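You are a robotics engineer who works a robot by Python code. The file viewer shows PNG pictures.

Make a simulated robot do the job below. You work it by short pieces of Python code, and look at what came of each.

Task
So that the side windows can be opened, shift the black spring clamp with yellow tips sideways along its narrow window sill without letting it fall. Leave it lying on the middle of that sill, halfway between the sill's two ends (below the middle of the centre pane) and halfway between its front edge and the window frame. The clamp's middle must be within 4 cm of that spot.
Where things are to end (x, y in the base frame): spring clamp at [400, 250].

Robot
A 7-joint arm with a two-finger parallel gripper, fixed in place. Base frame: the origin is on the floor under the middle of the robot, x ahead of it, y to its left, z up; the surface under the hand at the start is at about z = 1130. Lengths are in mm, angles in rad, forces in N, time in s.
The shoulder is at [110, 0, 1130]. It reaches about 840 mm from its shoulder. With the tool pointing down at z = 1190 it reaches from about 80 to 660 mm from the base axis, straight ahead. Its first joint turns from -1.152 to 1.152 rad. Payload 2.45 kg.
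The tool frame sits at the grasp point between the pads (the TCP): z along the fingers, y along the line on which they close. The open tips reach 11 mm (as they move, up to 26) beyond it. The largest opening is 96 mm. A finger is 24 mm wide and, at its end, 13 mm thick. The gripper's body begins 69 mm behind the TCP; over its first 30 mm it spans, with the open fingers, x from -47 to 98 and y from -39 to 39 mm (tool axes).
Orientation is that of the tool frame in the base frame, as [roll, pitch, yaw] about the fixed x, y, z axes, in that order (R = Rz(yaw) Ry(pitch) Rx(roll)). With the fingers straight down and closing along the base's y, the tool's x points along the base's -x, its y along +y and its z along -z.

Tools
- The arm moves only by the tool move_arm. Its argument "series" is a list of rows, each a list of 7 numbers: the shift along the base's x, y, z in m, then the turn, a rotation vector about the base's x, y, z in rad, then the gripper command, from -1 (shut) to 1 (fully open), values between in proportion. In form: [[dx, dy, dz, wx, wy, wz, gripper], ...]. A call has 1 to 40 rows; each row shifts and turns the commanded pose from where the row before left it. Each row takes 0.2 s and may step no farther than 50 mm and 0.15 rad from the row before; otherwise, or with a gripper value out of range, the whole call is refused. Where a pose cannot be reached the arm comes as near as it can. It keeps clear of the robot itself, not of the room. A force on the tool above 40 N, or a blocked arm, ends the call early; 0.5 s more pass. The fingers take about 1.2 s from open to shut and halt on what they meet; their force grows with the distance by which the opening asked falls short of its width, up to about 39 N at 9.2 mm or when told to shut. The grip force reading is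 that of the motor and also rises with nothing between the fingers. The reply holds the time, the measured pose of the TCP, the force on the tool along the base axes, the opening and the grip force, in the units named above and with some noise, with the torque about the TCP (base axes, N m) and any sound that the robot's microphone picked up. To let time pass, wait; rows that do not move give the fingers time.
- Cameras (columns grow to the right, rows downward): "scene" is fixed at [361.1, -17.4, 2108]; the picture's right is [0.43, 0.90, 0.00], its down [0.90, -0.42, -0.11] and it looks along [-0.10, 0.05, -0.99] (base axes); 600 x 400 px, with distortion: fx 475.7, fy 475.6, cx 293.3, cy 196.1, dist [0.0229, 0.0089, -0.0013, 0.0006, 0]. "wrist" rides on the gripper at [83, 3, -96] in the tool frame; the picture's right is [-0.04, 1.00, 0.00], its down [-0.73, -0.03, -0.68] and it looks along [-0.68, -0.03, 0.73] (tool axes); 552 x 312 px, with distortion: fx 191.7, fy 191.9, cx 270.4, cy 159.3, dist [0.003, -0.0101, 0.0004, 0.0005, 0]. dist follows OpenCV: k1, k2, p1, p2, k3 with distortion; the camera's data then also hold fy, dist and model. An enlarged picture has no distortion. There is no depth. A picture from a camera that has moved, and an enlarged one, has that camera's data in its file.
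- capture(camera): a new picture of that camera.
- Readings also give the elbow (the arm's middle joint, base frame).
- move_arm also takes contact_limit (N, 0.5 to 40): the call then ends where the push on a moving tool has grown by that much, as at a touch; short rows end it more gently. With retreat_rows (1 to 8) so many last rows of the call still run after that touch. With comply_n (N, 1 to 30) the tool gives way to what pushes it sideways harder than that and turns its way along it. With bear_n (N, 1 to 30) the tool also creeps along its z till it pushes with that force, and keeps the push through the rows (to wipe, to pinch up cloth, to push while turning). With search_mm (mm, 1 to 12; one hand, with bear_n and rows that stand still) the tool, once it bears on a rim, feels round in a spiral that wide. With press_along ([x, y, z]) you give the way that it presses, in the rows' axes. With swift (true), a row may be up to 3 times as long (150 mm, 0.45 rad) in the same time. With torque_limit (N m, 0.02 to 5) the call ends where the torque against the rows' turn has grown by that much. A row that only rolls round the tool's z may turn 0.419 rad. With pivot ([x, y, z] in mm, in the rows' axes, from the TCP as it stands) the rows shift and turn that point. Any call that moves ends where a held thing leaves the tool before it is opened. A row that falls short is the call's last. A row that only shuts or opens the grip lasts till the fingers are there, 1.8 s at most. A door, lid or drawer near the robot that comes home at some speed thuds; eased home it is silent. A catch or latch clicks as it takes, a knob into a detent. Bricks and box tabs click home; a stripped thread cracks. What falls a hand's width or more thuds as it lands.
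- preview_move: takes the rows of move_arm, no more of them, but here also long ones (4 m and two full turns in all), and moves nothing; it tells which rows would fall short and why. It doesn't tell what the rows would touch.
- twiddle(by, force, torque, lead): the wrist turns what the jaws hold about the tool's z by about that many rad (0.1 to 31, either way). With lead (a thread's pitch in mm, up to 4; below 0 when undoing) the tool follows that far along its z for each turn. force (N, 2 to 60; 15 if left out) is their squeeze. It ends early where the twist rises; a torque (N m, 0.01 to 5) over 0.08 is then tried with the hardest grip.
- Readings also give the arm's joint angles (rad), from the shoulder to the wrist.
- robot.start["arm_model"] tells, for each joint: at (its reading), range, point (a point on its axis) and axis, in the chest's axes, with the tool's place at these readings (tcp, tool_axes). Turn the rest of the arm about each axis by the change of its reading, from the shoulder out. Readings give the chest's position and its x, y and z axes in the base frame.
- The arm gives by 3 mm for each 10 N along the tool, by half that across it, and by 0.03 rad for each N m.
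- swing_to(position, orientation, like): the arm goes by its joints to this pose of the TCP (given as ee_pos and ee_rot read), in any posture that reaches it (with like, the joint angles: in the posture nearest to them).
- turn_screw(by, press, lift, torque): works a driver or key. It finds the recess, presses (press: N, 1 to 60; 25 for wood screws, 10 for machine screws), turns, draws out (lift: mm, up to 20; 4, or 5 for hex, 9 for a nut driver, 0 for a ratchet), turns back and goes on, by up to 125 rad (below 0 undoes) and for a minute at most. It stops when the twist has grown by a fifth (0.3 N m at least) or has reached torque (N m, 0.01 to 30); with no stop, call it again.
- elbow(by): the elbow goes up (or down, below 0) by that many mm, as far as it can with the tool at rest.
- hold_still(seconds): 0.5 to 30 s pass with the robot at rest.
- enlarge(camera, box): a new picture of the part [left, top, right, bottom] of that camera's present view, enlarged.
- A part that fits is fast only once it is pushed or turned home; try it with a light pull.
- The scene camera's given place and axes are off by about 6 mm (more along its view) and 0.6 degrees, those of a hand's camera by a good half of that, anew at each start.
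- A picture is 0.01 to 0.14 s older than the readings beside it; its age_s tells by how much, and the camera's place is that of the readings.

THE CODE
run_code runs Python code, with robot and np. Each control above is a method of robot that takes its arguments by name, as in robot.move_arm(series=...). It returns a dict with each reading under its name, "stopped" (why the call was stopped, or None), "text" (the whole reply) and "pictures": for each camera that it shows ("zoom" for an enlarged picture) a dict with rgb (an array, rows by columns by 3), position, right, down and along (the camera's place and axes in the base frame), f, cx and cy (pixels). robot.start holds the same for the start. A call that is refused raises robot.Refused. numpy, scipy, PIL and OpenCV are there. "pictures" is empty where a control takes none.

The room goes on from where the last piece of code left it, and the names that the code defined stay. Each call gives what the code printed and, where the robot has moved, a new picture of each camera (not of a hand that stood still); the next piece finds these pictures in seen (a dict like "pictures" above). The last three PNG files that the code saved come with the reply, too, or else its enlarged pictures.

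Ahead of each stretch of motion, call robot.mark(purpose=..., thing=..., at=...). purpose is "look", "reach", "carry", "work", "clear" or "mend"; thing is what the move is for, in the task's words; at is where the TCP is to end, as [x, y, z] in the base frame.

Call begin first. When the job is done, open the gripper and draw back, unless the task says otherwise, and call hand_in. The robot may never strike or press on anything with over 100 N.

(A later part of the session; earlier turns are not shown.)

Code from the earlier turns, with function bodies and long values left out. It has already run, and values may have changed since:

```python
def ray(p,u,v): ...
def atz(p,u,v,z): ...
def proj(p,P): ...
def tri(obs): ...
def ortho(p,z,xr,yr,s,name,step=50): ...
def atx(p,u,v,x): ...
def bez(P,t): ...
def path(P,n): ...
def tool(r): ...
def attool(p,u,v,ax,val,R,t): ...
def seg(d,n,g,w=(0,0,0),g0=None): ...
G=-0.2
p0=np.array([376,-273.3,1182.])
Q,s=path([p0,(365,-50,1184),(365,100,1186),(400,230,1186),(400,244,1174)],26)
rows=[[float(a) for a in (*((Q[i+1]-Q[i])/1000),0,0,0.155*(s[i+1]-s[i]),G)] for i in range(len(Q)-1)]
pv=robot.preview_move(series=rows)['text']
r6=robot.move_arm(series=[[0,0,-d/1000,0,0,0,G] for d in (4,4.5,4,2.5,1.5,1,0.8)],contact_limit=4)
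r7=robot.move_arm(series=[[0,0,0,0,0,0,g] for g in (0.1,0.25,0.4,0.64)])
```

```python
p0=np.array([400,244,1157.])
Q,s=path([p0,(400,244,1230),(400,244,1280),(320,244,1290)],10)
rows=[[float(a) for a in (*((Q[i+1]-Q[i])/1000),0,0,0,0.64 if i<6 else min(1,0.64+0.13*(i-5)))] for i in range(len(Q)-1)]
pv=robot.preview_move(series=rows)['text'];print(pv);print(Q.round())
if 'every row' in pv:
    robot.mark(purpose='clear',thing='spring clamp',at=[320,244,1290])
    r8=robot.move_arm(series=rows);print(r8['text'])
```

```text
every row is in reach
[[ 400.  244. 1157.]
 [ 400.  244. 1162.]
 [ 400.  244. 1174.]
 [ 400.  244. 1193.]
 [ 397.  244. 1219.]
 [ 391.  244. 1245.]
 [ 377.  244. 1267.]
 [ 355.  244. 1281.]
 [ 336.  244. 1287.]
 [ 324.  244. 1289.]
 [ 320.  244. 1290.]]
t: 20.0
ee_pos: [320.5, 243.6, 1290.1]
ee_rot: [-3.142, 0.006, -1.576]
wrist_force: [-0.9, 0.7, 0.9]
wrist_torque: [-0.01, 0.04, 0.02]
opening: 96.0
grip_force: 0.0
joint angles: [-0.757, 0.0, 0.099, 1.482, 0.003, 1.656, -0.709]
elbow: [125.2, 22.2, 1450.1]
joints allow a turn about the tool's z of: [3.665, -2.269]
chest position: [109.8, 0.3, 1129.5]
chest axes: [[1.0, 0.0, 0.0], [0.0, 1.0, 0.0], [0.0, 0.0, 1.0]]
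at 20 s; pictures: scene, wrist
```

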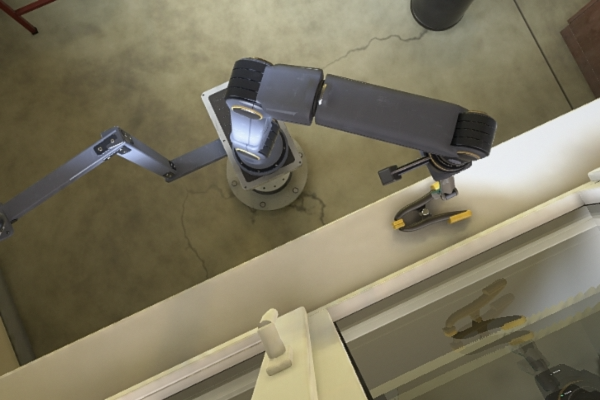

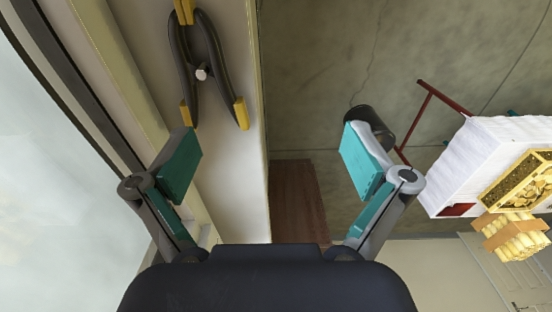

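```python
W=seen['wrist'];S=seen['scene']
print('pivot wrist',atz(W,201,74,1158).round(),'pivot scene',atz(S,425.5,211.5,1155).round())
ortho(W,1146,(300,520),(100,400),3,'o1.png');ortho(S,1142,(300,600),(-100,620),1.4,'o2.png')
```

```text
pivot wrist [ 400.  234. 1158.] pivot scene [ 410.  252. 1155.]
at 20 s; pictures: o1.png, o2.png
```

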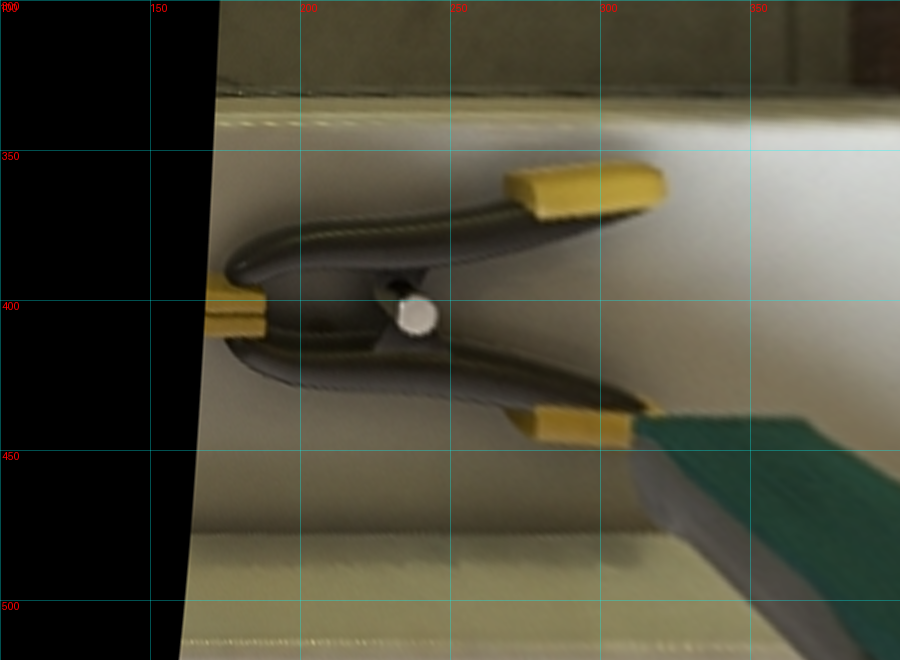

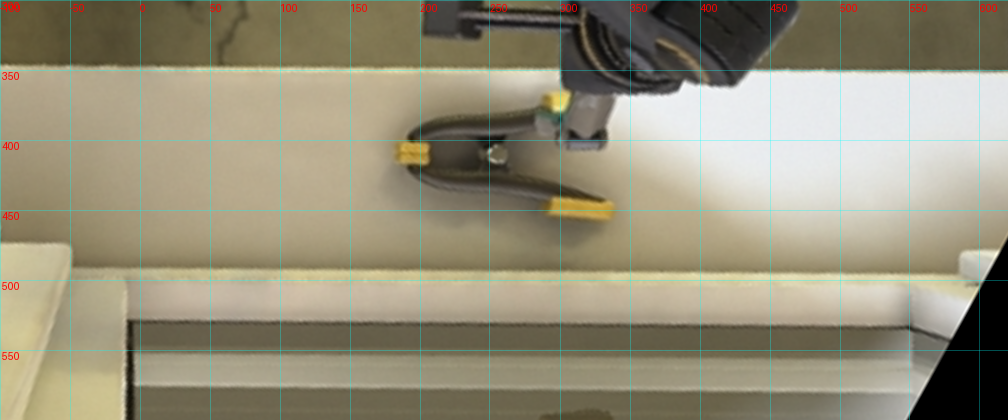

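Request:
hand_in()

```text
Handed in.
```

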